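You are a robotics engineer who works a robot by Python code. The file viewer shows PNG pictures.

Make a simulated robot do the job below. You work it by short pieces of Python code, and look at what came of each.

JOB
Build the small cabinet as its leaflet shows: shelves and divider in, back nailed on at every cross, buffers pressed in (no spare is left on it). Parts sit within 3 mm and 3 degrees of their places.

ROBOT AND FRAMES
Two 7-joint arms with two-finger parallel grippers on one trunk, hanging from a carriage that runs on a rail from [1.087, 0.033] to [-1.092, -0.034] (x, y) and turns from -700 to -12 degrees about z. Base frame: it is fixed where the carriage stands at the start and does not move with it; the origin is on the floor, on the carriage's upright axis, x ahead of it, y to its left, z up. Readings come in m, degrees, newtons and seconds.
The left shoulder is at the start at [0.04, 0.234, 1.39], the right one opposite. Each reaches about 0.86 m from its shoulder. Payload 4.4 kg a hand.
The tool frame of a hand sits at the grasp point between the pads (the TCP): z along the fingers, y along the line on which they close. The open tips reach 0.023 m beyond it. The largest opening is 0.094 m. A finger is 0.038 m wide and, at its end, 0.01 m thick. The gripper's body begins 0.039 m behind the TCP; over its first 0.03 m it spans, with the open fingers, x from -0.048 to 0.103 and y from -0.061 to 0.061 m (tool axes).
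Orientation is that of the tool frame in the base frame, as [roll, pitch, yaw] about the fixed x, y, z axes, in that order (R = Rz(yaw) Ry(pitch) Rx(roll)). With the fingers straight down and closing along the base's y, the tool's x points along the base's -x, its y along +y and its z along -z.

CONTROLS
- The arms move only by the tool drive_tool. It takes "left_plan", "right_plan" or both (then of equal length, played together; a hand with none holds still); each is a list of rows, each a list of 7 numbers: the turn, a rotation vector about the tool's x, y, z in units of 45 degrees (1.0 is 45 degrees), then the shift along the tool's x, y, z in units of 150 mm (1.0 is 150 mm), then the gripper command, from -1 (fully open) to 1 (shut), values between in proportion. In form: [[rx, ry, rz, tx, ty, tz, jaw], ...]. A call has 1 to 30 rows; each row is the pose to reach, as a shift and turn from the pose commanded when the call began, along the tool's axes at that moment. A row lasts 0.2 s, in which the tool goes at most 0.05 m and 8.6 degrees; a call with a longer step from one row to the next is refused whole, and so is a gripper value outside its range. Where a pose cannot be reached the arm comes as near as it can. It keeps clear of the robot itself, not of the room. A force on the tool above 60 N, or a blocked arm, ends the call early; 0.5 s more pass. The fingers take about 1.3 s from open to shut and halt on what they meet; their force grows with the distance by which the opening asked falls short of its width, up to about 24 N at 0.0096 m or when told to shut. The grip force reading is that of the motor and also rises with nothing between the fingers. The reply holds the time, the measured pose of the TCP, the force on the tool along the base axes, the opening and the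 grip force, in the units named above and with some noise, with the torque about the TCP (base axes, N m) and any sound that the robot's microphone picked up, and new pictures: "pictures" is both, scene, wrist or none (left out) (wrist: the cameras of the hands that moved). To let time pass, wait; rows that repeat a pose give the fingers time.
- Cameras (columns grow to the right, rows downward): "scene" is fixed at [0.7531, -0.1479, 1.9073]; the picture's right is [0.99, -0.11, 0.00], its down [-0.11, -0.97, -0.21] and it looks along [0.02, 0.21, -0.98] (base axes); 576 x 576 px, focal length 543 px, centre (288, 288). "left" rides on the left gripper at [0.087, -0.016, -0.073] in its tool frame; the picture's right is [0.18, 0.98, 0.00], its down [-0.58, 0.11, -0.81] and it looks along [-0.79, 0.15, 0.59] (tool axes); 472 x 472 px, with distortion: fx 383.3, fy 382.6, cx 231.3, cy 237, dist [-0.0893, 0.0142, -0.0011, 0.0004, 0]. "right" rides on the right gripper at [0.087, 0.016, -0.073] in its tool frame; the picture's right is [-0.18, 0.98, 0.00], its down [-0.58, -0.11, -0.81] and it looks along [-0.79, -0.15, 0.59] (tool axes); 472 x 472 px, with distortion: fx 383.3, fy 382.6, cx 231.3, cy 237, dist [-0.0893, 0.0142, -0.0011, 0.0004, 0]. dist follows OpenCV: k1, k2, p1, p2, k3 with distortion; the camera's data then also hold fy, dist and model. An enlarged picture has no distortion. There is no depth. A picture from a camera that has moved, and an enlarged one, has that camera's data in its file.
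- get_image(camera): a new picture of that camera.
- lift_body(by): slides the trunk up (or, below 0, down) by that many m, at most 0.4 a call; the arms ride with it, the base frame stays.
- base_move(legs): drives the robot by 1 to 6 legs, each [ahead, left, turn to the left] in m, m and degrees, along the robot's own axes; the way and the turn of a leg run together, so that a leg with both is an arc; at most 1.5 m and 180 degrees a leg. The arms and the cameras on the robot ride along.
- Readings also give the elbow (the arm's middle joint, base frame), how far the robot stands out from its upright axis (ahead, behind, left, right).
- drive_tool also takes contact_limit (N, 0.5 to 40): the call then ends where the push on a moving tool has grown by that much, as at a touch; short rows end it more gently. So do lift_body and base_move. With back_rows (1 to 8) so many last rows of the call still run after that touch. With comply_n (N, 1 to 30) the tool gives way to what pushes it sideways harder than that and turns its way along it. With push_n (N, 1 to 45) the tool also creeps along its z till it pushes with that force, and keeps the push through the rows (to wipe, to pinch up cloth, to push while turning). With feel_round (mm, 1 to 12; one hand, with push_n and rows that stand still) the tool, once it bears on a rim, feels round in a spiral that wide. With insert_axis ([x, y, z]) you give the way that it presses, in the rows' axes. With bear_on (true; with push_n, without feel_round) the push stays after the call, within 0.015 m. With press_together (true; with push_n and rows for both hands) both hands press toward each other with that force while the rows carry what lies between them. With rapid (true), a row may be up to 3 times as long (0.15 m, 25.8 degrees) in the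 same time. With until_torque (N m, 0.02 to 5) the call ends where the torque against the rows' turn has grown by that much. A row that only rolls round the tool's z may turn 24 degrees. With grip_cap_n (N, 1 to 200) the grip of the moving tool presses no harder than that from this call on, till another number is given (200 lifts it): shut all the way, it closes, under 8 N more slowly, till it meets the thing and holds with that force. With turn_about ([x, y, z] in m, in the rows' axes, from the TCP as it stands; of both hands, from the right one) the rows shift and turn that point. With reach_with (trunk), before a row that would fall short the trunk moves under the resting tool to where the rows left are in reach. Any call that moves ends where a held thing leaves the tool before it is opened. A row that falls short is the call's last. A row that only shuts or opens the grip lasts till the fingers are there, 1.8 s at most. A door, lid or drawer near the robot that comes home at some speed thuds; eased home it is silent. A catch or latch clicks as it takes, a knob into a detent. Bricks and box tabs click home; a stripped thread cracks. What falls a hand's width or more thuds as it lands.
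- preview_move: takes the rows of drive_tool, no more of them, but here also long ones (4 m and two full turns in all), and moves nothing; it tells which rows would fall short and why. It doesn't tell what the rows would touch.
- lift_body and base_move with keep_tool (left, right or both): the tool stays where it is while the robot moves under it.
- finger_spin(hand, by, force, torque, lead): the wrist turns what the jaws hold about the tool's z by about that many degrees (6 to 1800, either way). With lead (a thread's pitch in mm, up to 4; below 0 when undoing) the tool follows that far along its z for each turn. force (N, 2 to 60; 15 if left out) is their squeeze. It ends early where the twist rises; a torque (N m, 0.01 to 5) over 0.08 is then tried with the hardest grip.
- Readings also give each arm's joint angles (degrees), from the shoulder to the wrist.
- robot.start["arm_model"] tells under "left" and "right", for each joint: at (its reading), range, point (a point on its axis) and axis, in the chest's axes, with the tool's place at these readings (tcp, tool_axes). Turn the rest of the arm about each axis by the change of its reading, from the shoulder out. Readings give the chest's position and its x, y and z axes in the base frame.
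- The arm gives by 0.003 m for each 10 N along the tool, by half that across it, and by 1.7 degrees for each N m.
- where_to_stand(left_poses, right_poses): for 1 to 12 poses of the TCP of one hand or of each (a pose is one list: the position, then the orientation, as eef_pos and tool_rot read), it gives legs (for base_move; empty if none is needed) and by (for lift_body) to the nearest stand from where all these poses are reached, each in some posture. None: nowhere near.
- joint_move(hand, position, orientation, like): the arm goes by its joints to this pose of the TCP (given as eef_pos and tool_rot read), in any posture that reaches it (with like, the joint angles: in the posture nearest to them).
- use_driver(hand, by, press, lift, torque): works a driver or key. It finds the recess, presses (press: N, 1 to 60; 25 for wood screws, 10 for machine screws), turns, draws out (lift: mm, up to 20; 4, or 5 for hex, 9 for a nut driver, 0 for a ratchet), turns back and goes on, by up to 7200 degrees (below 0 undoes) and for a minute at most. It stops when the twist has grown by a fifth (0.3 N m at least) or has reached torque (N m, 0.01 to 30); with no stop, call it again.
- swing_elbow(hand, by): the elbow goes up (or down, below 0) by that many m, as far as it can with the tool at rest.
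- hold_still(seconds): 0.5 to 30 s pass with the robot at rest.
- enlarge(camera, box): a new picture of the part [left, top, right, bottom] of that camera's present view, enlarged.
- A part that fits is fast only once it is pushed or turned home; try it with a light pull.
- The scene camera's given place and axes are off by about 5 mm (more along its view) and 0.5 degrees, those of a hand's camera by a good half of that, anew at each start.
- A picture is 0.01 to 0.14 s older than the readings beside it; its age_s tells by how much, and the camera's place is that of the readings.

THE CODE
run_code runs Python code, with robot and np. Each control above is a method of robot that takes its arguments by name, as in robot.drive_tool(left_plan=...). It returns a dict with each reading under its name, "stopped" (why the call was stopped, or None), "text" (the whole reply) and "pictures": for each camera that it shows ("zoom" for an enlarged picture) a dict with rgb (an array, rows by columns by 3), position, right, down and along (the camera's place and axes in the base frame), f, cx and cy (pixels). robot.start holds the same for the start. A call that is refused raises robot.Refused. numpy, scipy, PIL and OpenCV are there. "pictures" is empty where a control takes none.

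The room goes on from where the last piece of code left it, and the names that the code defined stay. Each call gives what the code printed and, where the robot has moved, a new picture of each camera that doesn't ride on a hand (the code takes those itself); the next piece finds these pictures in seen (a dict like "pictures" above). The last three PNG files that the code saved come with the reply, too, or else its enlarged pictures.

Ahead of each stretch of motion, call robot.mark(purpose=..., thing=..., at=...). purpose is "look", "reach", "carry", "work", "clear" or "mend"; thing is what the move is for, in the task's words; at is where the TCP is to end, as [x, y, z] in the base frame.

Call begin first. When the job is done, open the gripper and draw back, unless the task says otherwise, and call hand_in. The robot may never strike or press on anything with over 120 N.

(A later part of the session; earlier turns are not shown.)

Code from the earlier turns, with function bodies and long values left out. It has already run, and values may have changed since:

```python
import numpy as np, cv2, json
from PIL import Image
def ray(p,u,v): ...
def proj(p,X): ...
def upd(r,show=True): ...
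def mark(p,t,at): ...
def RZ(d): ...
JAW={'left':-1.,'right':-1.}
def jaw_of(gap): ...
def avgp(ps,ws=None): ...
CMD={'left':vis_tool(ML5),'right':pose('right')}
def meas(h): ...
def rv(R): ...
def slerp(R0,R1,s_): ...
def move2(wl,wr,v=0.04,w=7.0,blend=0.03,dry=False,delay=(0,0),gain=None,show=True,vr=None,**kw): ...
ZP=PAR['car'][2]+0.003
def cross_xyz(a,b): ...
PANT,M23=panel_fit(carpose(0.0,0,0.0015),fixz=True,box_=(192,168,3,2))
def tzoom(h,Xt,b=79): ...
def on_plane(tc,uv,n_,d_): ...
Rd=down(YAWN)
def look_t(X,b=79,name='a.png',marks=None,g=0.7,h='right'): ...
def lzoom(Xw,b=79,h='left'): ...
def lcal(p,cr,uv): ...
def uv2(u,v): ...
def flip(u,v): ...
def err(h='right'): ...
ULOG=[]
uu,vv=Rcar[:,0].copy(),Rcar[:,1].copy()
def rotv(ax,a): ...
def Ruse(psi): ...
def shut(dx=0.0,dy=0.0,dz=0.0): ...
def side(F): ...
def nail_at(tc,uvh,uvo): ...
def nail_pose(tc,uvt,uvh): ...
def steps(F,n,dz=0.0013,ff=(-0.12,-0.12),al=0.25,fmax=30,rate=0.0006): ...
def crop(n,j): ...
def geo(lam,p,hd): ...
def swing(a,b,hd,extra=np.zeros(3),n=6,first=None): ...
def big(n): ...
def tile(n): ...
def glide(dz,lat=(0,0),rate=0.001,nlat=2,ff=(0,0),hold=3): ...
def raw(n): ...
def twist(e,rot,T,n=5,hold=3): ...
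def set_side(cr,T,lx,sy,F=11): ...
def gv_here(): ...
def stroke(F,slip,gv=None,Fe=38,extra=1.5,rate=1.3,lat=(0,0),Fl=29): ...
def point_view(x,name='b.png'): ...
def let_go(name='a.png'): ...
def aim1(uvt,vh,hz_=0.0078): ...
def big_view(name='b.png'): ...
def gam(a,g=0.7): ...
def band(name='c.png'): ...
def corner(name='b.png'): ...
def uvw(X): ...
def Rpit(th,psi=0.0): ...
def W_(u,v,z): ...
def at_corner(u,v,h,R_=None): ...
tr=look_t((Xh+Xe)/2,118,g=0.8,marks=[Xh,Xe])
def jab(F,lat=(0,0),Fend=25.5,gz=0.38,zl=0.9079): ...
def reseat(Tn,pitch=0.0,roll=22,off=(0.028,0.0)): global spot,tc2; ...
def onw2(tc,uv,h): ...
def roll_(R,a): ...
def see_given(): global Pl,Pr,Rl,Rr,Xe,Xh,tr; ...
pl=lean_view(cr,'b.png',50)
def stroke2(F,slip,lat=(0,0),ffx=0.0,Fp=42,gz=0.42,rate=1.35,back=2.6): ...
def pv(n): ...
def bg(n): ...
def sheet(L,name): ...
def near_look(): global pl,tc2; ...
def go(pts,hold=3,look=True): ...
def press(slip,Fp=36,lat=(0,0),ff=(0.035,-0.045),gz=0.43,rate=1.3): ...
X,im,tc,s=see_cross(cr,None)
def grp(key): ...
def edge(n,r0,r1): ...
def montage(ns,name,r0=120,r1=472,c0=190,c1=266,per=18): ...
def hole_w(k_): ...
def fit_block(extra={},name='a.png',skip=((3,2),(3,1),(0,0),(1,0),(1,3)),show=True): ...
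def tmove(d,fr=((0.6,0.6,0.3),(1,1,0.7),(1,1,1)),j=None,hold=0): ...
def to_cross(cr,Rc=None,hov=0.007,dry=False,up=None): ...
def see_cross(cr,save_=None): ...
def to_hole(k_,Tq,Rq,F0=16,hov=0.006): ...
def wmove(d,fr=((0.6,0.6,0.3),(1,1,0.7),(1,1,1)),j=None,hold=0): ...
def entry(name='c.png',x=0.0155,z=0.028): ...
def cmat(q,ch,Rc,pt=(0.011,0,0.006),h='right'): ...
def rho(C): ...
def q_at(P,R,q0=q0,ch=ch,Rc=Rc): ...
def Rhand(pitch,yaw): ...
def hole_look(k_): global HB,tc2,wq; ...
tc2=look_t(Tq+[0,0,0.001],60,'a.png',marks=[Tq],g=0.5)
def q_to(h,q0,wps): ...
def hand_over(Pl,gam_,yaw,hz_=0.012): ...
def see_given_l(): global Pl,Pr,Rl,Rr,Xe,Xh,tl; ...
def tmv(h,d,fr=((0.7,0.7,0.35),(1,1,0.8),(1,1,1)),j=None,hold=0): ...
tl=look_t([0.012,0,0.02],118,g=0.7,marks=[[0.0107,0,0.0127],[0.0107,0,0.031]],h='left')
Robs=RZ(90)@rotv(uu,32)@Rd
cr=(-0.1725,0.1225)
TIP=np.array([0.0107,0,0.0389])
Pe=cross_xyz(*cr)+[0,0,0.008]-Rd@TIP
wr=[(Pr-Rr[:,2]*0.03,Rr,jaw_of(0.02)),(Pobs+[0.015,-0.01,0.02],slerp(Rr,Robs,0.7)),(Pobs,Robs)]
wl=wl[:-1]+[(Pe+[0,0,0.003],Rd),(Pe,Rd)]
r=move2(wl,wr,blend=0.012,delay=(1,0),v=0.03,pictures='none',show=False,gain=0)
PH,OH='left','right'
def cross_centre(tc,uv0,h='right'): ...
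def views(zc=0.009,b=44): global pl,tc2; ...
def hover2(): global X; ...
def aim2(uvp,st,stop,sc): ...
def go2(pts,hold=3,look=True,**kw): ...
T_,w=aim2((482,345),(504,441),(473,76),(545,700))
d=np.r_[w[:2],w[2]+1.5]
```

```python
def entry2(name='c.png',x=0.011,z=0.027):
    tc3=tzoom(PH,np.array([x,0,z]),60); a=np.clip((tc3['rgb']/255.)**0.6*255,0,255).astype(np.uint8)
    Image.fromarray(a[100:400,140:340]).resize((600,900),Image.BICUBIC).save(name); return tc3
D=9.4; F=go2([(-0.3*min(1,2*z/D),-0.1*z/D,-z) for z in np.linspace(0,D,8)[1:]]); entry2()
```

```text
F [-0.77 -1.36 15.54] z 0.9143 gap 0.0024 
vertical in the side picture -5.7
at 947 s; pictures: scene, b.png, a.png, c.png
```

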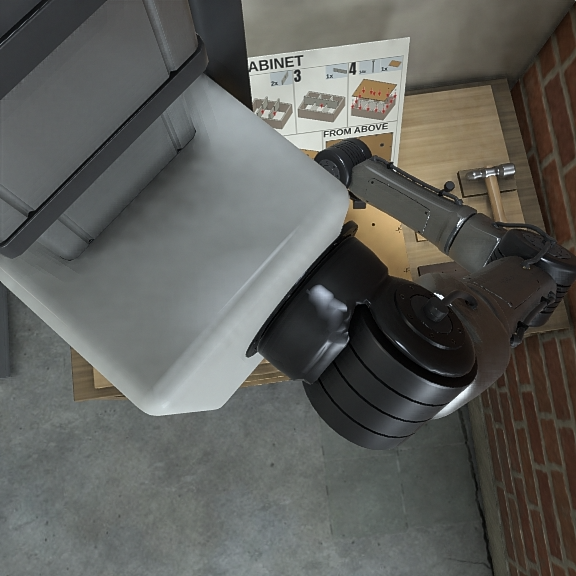

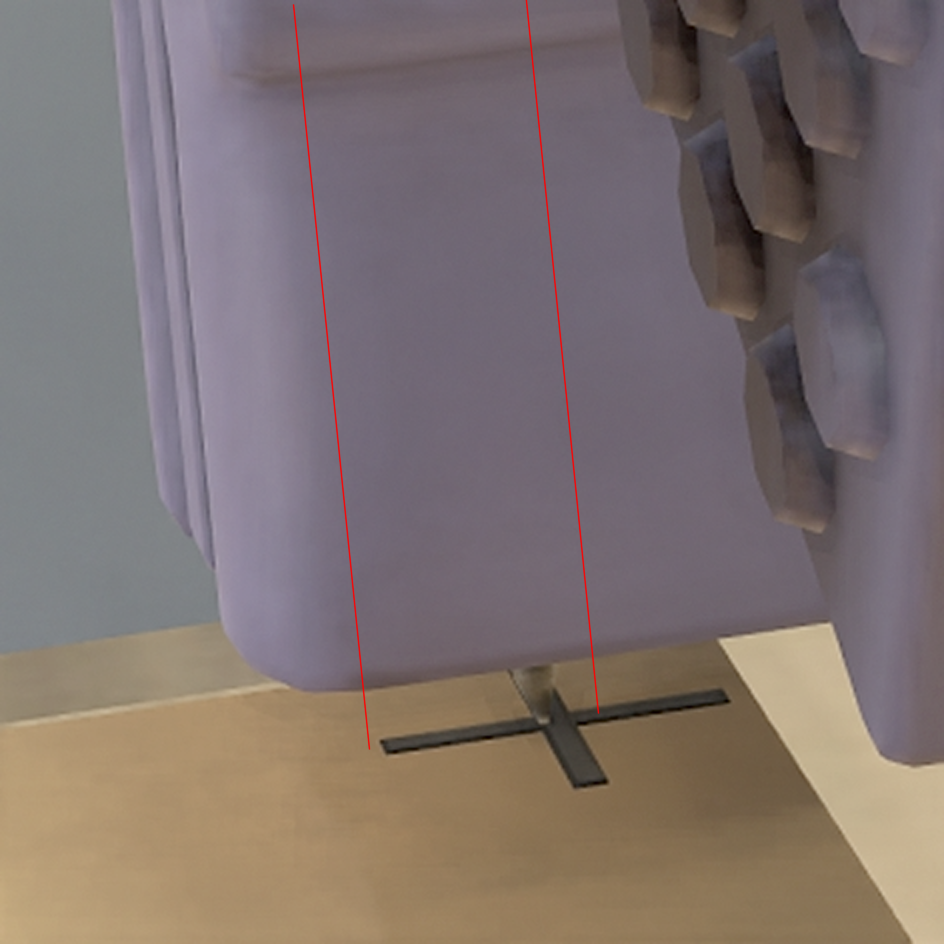

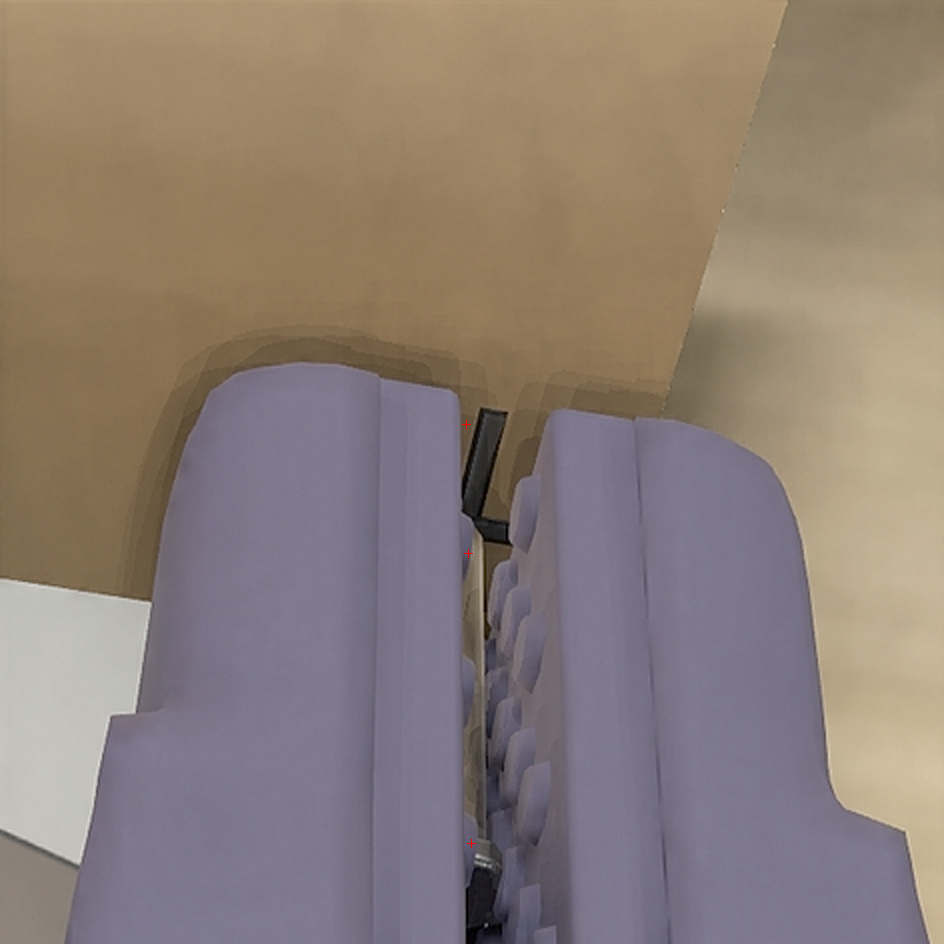

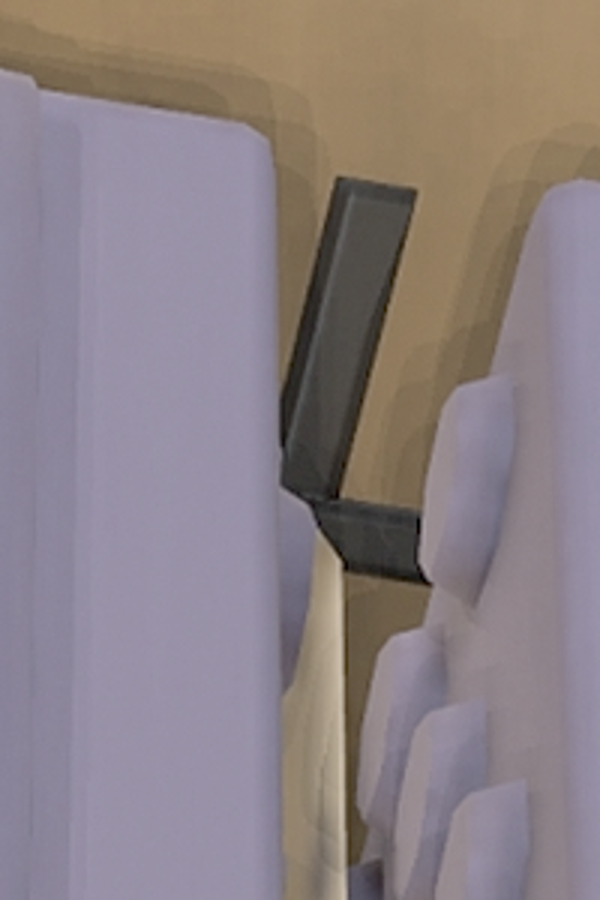

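```python
Pa,Ra=avgp(list(meas('left'))); print(Pa,(err('left')*1000).round(1))
for z in (0.0285,0.0295): print(on_plane(tc2,uv2(466,524),np.array([0,0,1.]),z)*1000, on_plane(tc2,uv2(480,893),np.array([0,0,1.]),z-0.0258)*1000)
TL=np.array([0.0088,0.0,0.0293])
def pinch_pose(Pl,gam_,yaw,TL,cover=0.0045,s=0.004):
    Rl=RZ(yaw)@rotv(vv,-gam_)@Rd; zg=Rl[:,1]; xg=Rl[:,2]; Rg=np.stack([xg,np.cross(zg,xg),zg],1)
    return Pl,Rl,Pl+Rl@TL-Rg@[-0.019+cover,0,0.023-s],Rg
Pl_,Rl_,Pg_,Rg_=pinch_pose(np.array([0.70,0.19,1.005]),38,-5,TL)
Pl,Rl=CMD['left']; Pr,Rr=CMD['right']
wl=[(Pl+[0.001,0,0.012],Rl),(Pl+[0.005,-0.01,0.05],slerp(Rl,Rl_,0.3)),(Pl_,Rl_)]
wr=[(Pg_-Rg_[:,2]*0.05+Rg_[:,0]*0.005,Rg_,jaw_of(0.012)),(Pg_-Rg_[:,2]*0.012+Rg_[:,0]*0.004,Rg_)]
move2(wl,wr,dry=True,blend=0.012,delay=(0,3),v=0.03,vr=0.02)
```

```text
[0.6616 0.2368 0.9145] [ 0.7 -0.5 -5.7]
[ 8.4407  0.4865 28.5   ] [11.4135  0.2386  2.7   ]
[ 7.6876  0.6472 29.5   ] [10.4583  0.4472  3.7   ]
sim left 11 rows q [-37.  24. -35. 127.  -0. -47.  84.] elb [0.279 0.19  1.194] err 0.0 0.0 margin 17.0 j 4 {'nails': (0.041, 'body')}
sim right 11 rows q [ 37.  24. -98.  99.  88. -46. -75.] elb [ 1.065 -0.072  1.204] err 0.0 0.0 margin 42.0 j 4 {'nails': (0.025, 'cam')}
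arm to arm 0.054
every row is in reach
at 947 s; pictures: scene
```

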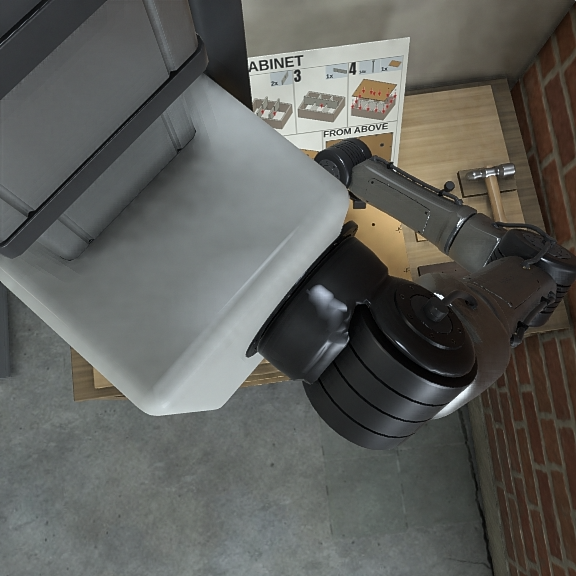

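```python
TL=np.array([0.0105,0.0005,0.0294]); Pl_,Rl_,Pg_,Rg_=pinch_pose(np.array([0.70,0.19,1.008]),38,-5,TL)
wl=[(Pl+[0.001,0,0.012],Rl),(Pl+[0.005,-0.01,0.05],slerp(Rl,Rl_,0.3)),(Pl_,Rl_)]
wr=[(Pg_-Rg_[:,2]*0.05+Rg_[:,0]*0.007,Rg_,jaw_of(0.012)),(Pg_-Rg_[:,2]*0.004+Rg_[:,0]*0.005,Rg_)]
mark('mend','nail',Pg_)
r=move2(wl,wr,blend=0.012,delay=(0,3),v=0.03,vr=0.02,pictures='none',show=False,gain=0); print(r['stopped'])
def see_pinch():
    global Pl,Rl,Pr,Rr,tl,tr
    Pl,Rl=avgp(list(meas('left'))); Pr,Rr=avgp(list(meas('right')))
    cs=[Rl.T@(Pr+Rr@[-0.019,y,0.023]-Pl) for y in (-0.006,0.006)]; print('right corners in left',np.array(cs)*1000,'point in right',Rr.T@(Pl+Rl@TL-Pr)*1000)
    tl=look_t([0.011,0,0.028],118,g=0.8,marks=cs+[TL],h='left'); tr=look_t([-0.017,0,0.02],100,name='b.png',g=0.8,marks=[Rr.T@(Pl+Rl@TL-Pr),[-0.019,0,0.023]])
see_pinch()
```

```text
None
right corners in left [[ 2.8055  1.2577 29.5841]
 [14.8049  1.2635 29.7017]] point in right [-19.2545   1.692   22.2369]
at 949 s; pictures: scene, a.png, b.png
```

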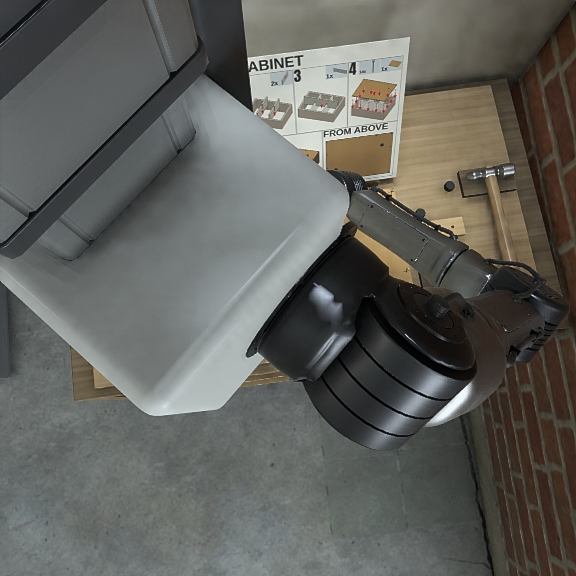

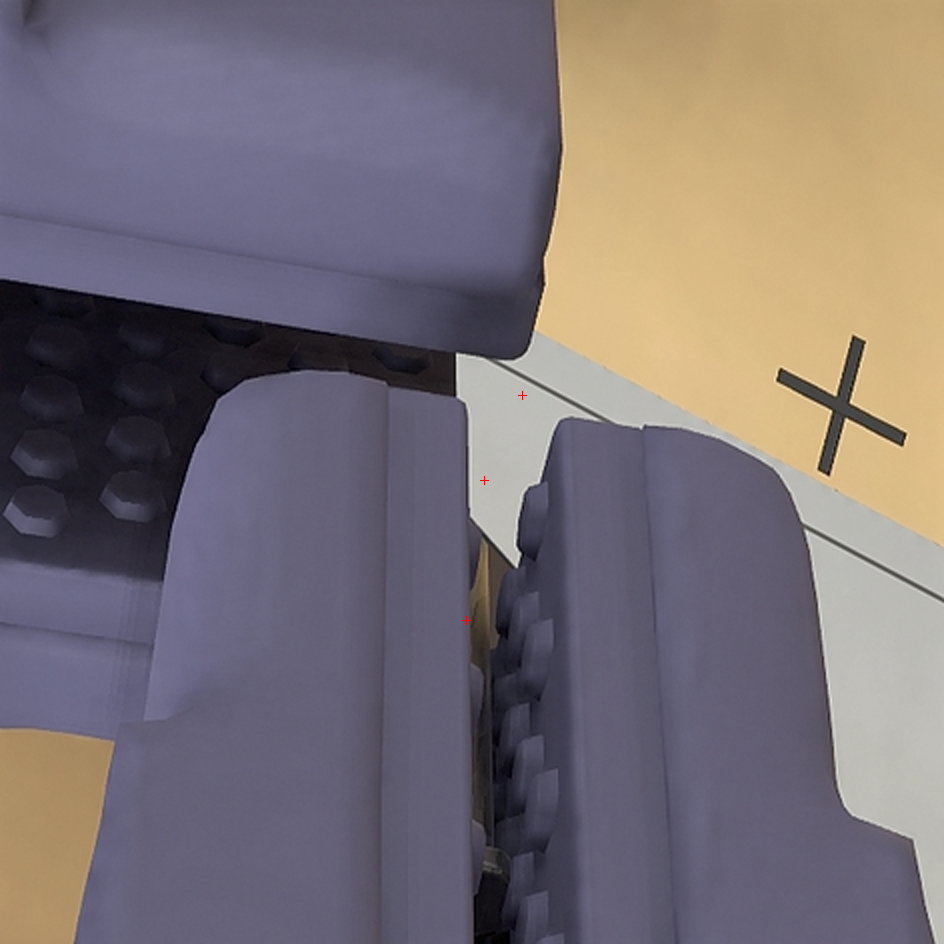

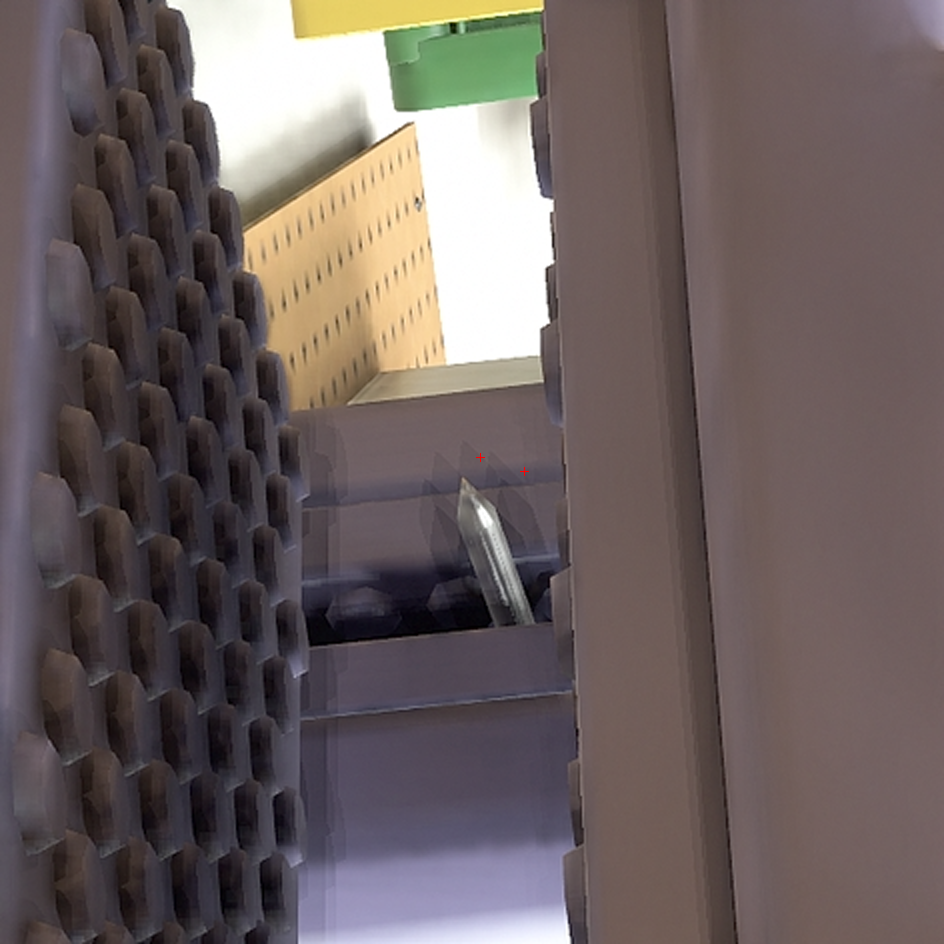

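```python
r=tmv('right',(-4.4,1.5,3.5),fr=((0.4,0.7,0.7),(0.85,1,1),(1,1,1)),hold=1,j=jaw_of(0.010)); see_pinch()
```

```text
F [-0.1, -0.2, -0.5] gap 0.0104 err [-1.2 -0.1  0.5] 
right corners in left [[ 4.4486  4.0441 25.0259]
 [16.4484  4.0588 25.0976]] point in right [-14.6392   0.073   19.4766]
at 951 s; pictures: scene, a.png, b.png
```

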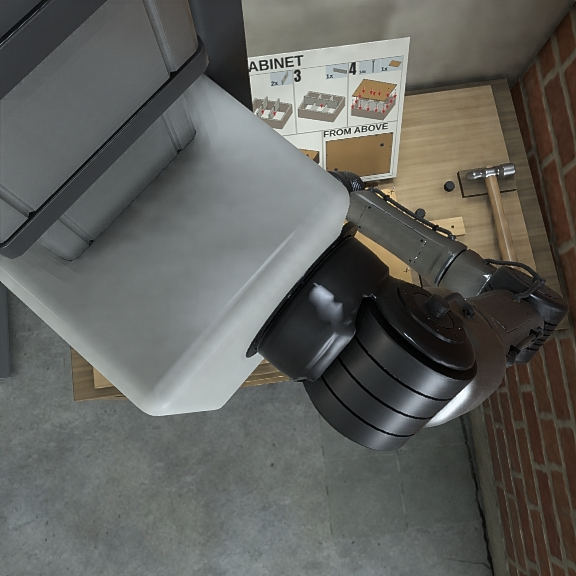

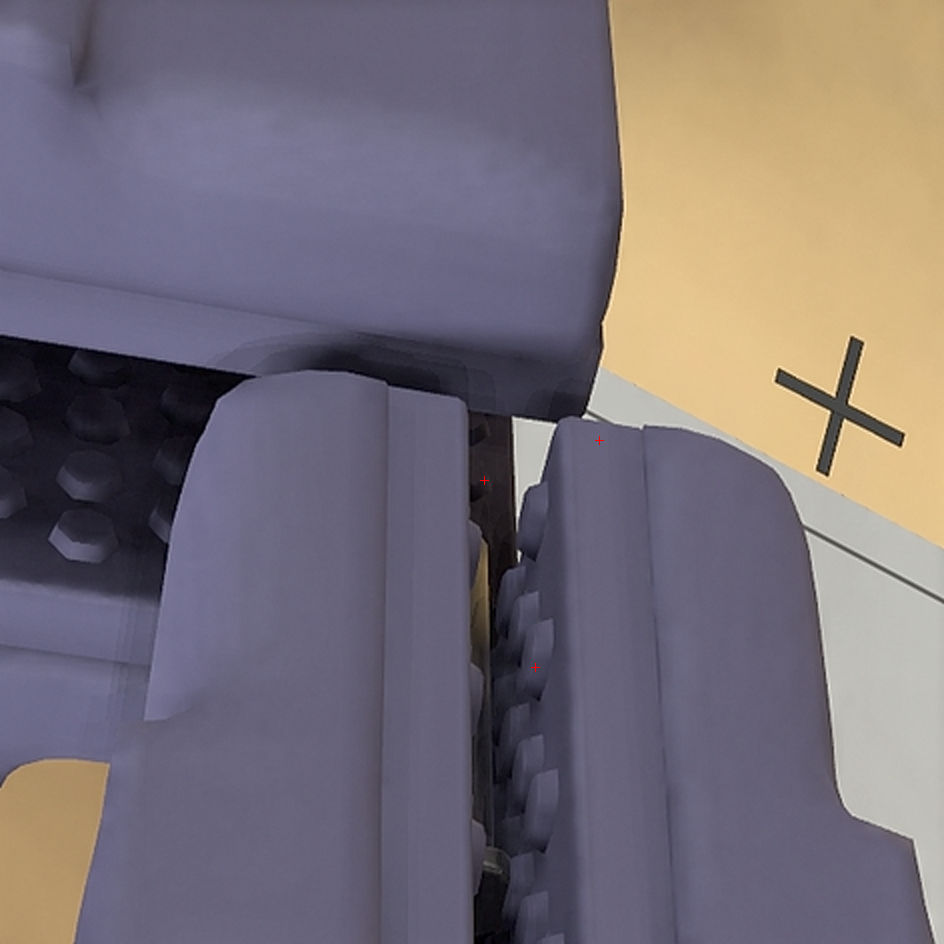

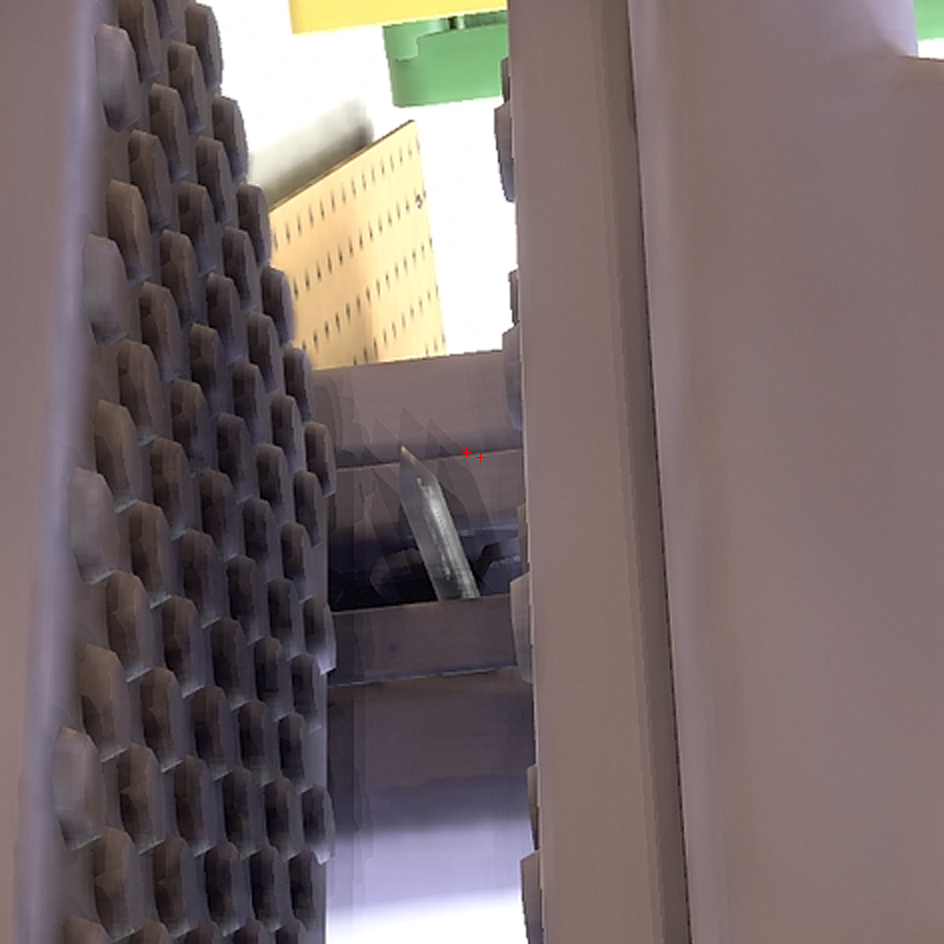

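```python
r=shut(); print(r['left_contact_force'])
tl0=look_t([0.011,0,0.015],118,name='b.png',g=0.7,marks=[[0.011,0,0.0035]],h='left')
if r['right_finger_gap']>0.0003:
    r=robot.drive_tool(left_plan=[[0,0,0,0,0,0,jaw_of(0.009)]],pictures='none'); upd(r,False); JAW['left']=jaw_of(0.009)
    tl=look_t([0.011,0,0.015],118,g=0.7,marks=[[0.011,0,0.0035]],h='left')
```

```text
shut 0.0004 23.1 [0.4, 1.1, -0.4]
[0.3, -0.4, -0.9]
at 953 s; pictures: scene, b.png, a.png
```

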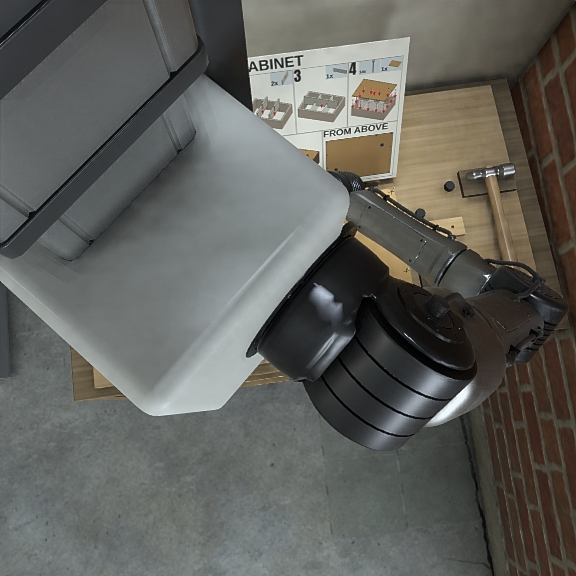

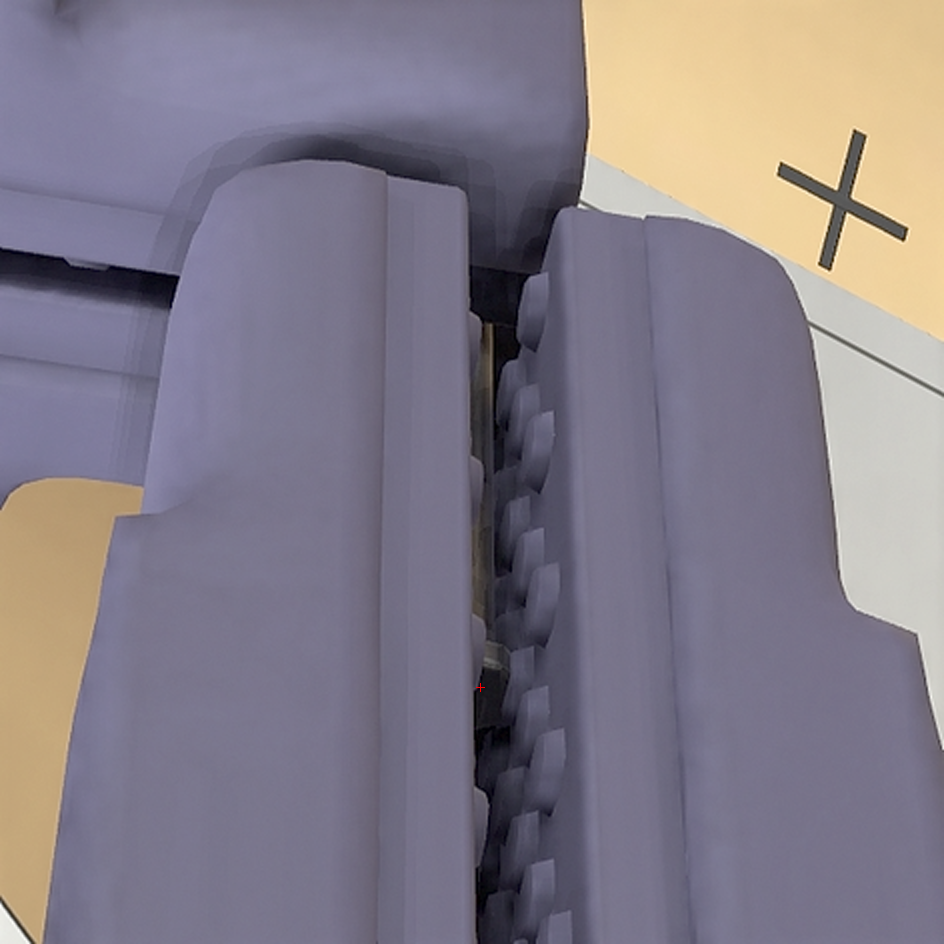

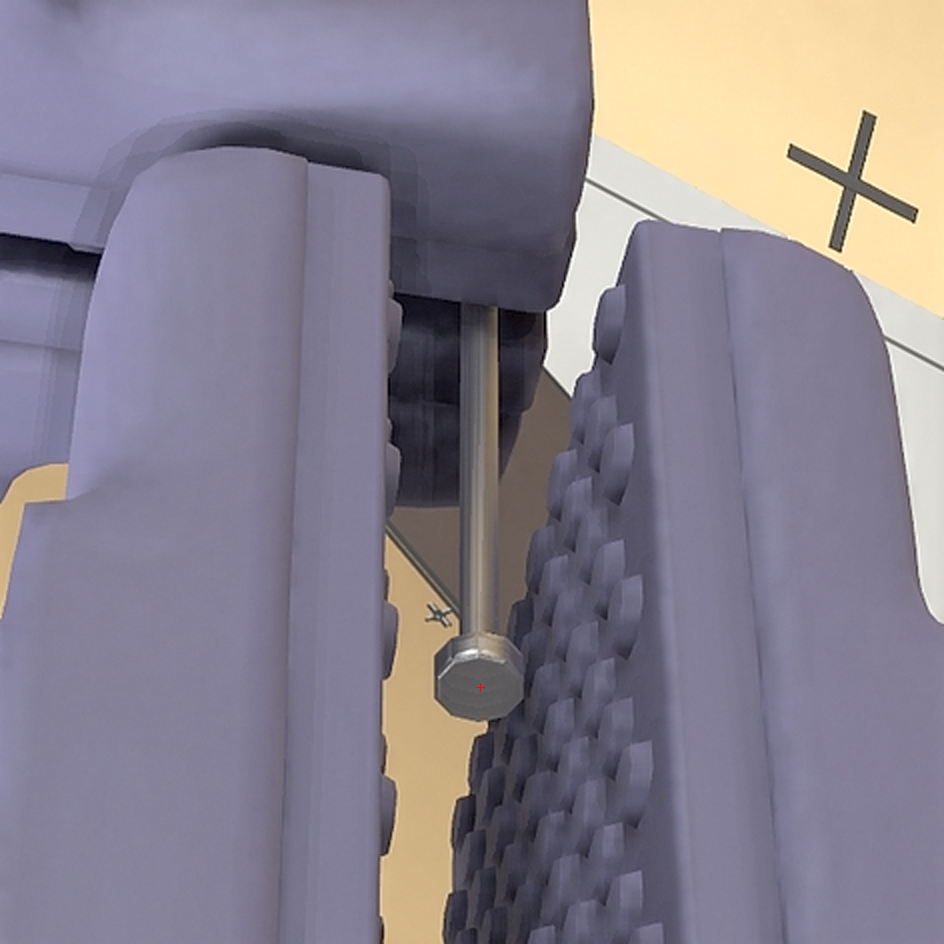

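```python
r=tmv('left',(0,0,-4.0),fr=((1,1,0.6),(1,1,1)),hold=1)
Pl2,Rl2=avgp(list(meas('left'))); print(Rl.T@(Pl2-Pl)*1000, np.degrees(rv(Rl.T@Rl2)))
tl=look_t([0.011,0,0.015],118,g=0.7,marks=[[0.011,0,0.0035],[0.011,0,0.0058],[0.011,0,0.0075]],h='left')
```

```text
F [-0.5, -0.5, 0.7] gap 0.0083 err [-0.   0.2 -0.1] 
[-1.4304 -0.335  -3.4902] [ 0.0319 -0.3124  0.3109]
at 954 s; pictures: scene, a.png
```

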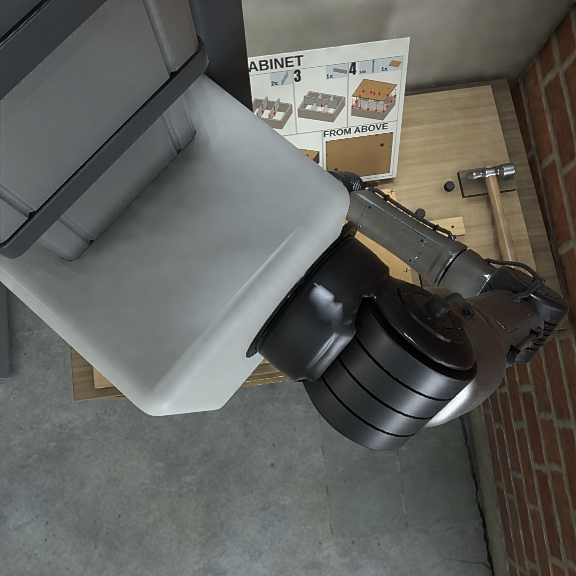

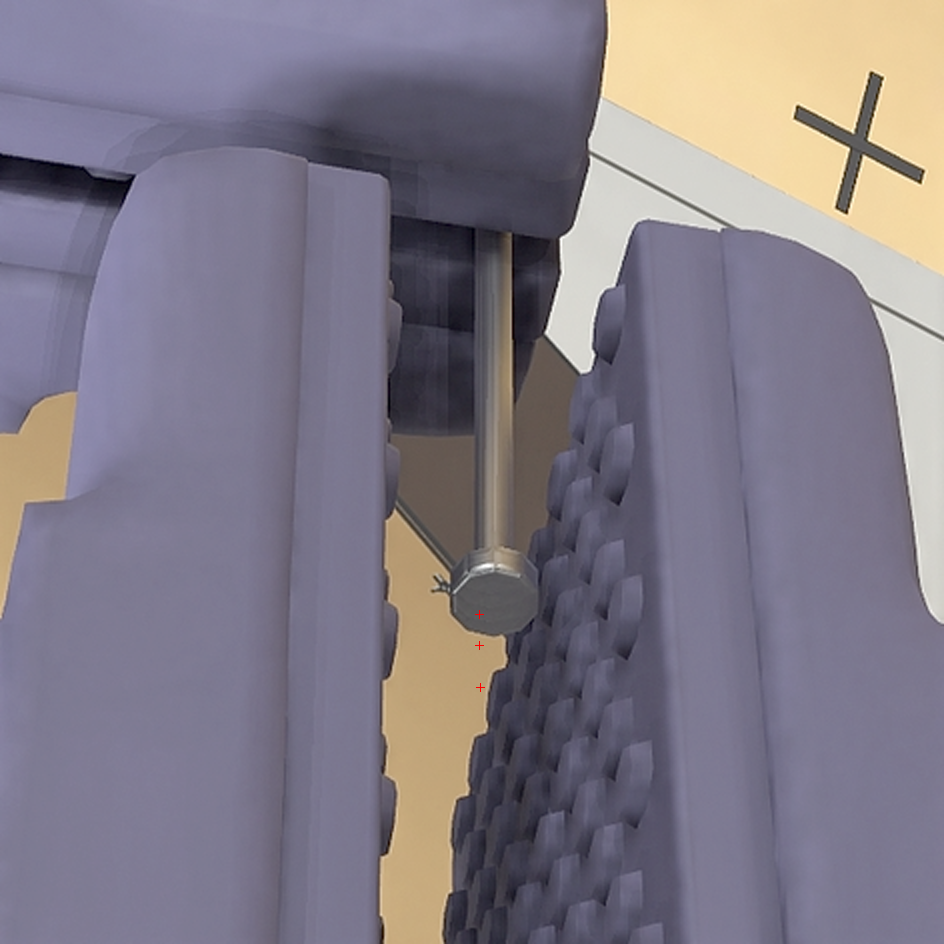

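```python
r=robot.drive_tool(left_plan=[[0,0,0,0,0,0,1]]*2,grip_cap_n=200,pictures='none'); upd(r,False); JAW['left']=1.0
print(r['left_finger_gap'],r['left_grasp_force'],r['left_contact_force']); assert r['left_finger_gap']>0.0015
RQ=rotv(vv,-2.2)@Rd; print(RQ[:,2]); TIP=np.array([0.0122,0.0006,0.0332])
def back_to_cross(RQ,hov=0.006,obs=(0.135,-0.020,0.08)):
    Pe=cross_xyz(*cr)+[0.0015,0.0003,hov]-RQ@TIP; Pobs=cross_xyz(*cr)+obs; mark('carry','nail',Pe)
    r=robot.drive_tool(right_plan=[[0,0,0,0,0,0,jaw_of(0.012)]],pictures='none'); upd(r,False); JAW['right']=jaw_of(0.012)
    Pl,Rl=CMD['left']; Pr,Rr=CMD['right']
    wl=[(Pl-Rl[:,2]*0.006+Rl[:,1]*0.012,Rl),(Pe+[0.005,-0.01,0.05],slerp(Rl,RQ,0.8)),(Pe+[0,0,0.02],RQ),(Pe+[0,0,0.003],RQ),(Pe,RQ)]
    wr=[(Pr-Rr[:,2]*0.03+Rr[:,0]*0.003,Rr,jaw_of(0.024)),(Pobs+[0.015,-0.01,0.015],slerp(Rr,Robs,0.7)),(Pobs,Robs)]
    r=move2(wl,wr,blend=0.012,delay=(1,0),v=0.03,pictures='none',show=False,gain=0); print(r['stopped'],r['left_finger_gap'])
back_to_cross(RQ); hover2()
```

```text
0.0023 23.7 [0.1, 0.5, -0.3]
[ 0.0384  0.0012 -0.9993]
None 0.0023
cross in tool [12.4  3.  38.1] expected [12.5  2.3 38.2] score 0.82 err [-1.1 -1.8  0.4]
vertical in the side picture -5.3
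at 958 s; pictures: scene, b.png, a.png
```

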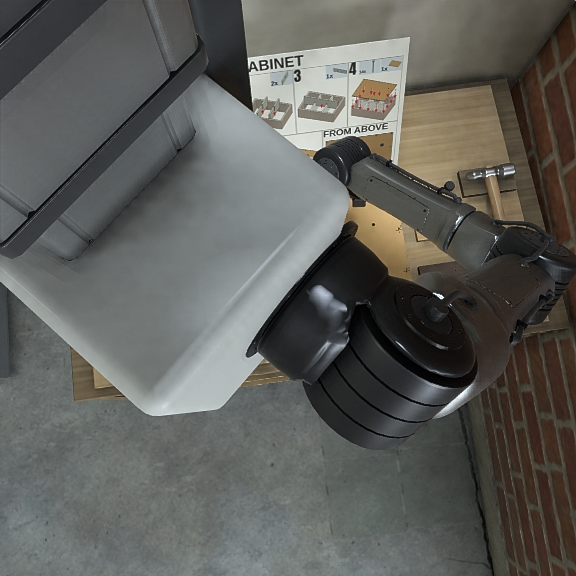

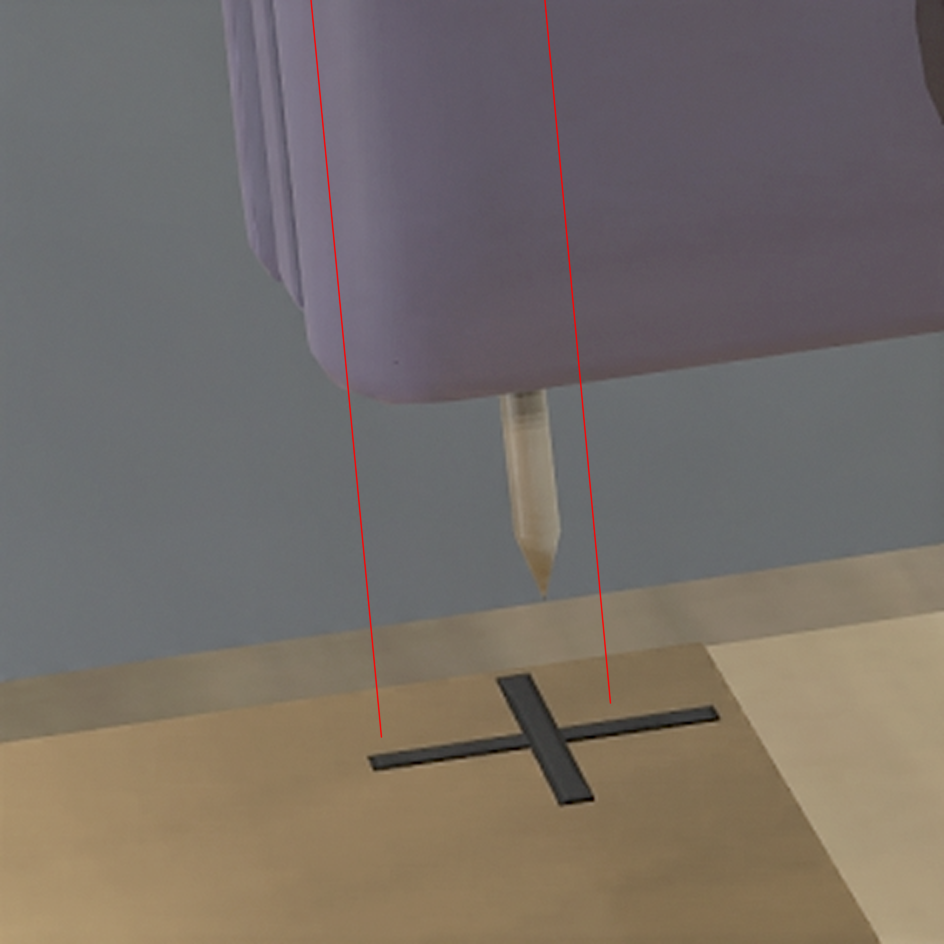

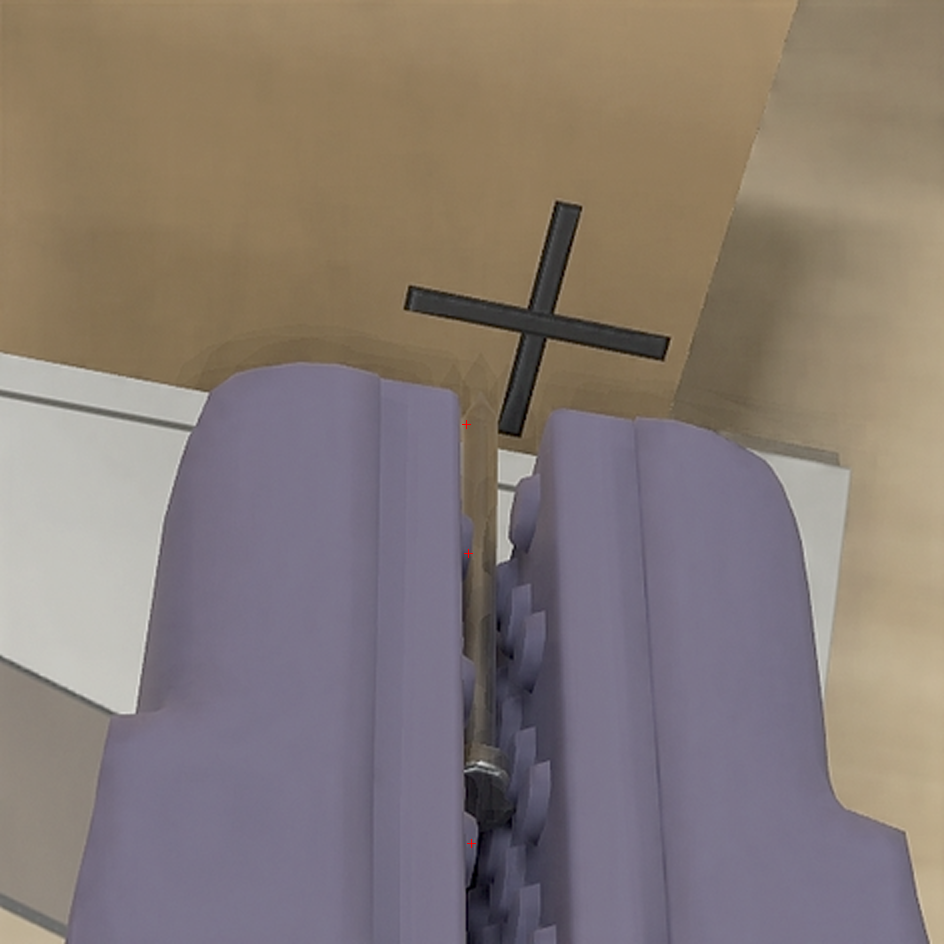

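```python
T_,w=aim2((480,396),(545,601),(523,392),(546,739))
d=np.r_[w[0]*0.85,w[1],w[2]+1.3]
F=go2([d*[0.8,0.8,0.45],d*[1,1,0.85],d],hold=0)
```

```text
tip [12.29  0.36 32.5 ] to go [-2.39 -0.22 -5.74] head leans to +v by -0.5
F [ 0.1  0.4 -0.6] z 0.9211 gap 0.0023 
vertical in the side picture -5.3
at 959 s; pictures: scene, b.png, a.png
```

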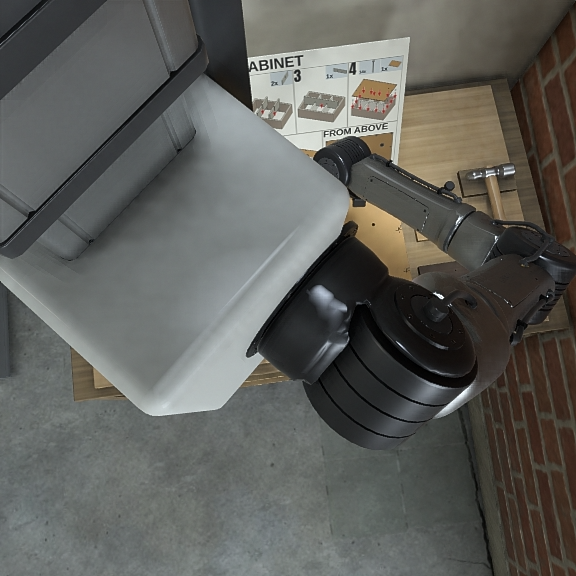

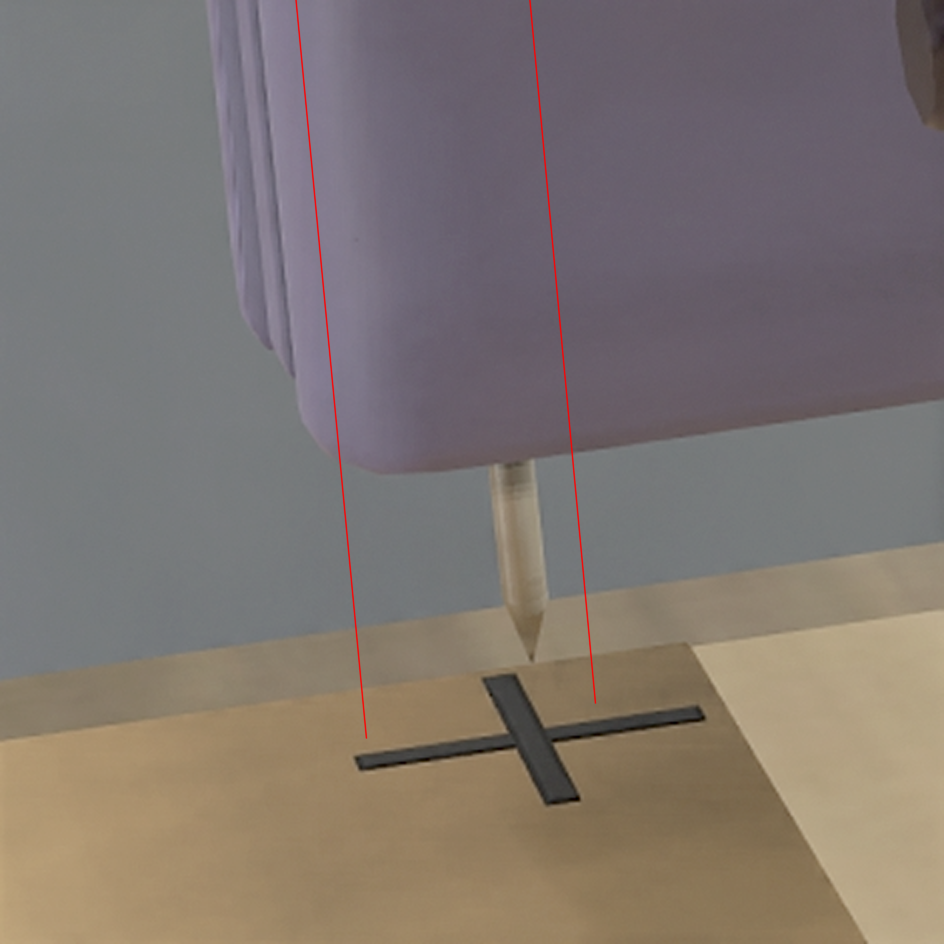

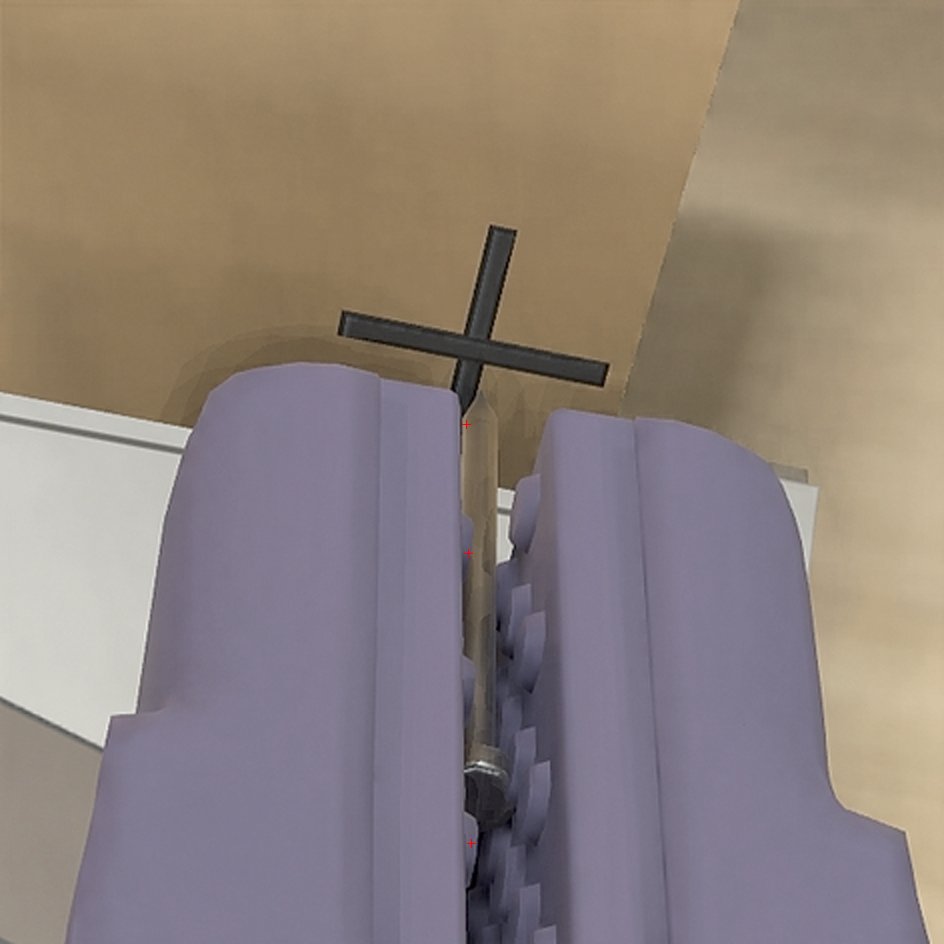

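```python
mark('work','nail',CMD[PH][0]-[0,0,0.006])
F=go2([(0,0,-1.5),(0,0,-3.0),(0.1,0,-4.5),(0.4,-0.05,-6.0),(0.8,-0.1,-7.2)])
```

```text
F [-1.69  0.12 14.6 ] z 0.9177 gap 0.0023 
vertical in the side picture -5.4
at 960 s; pictures: scene, b.png, a.png
```

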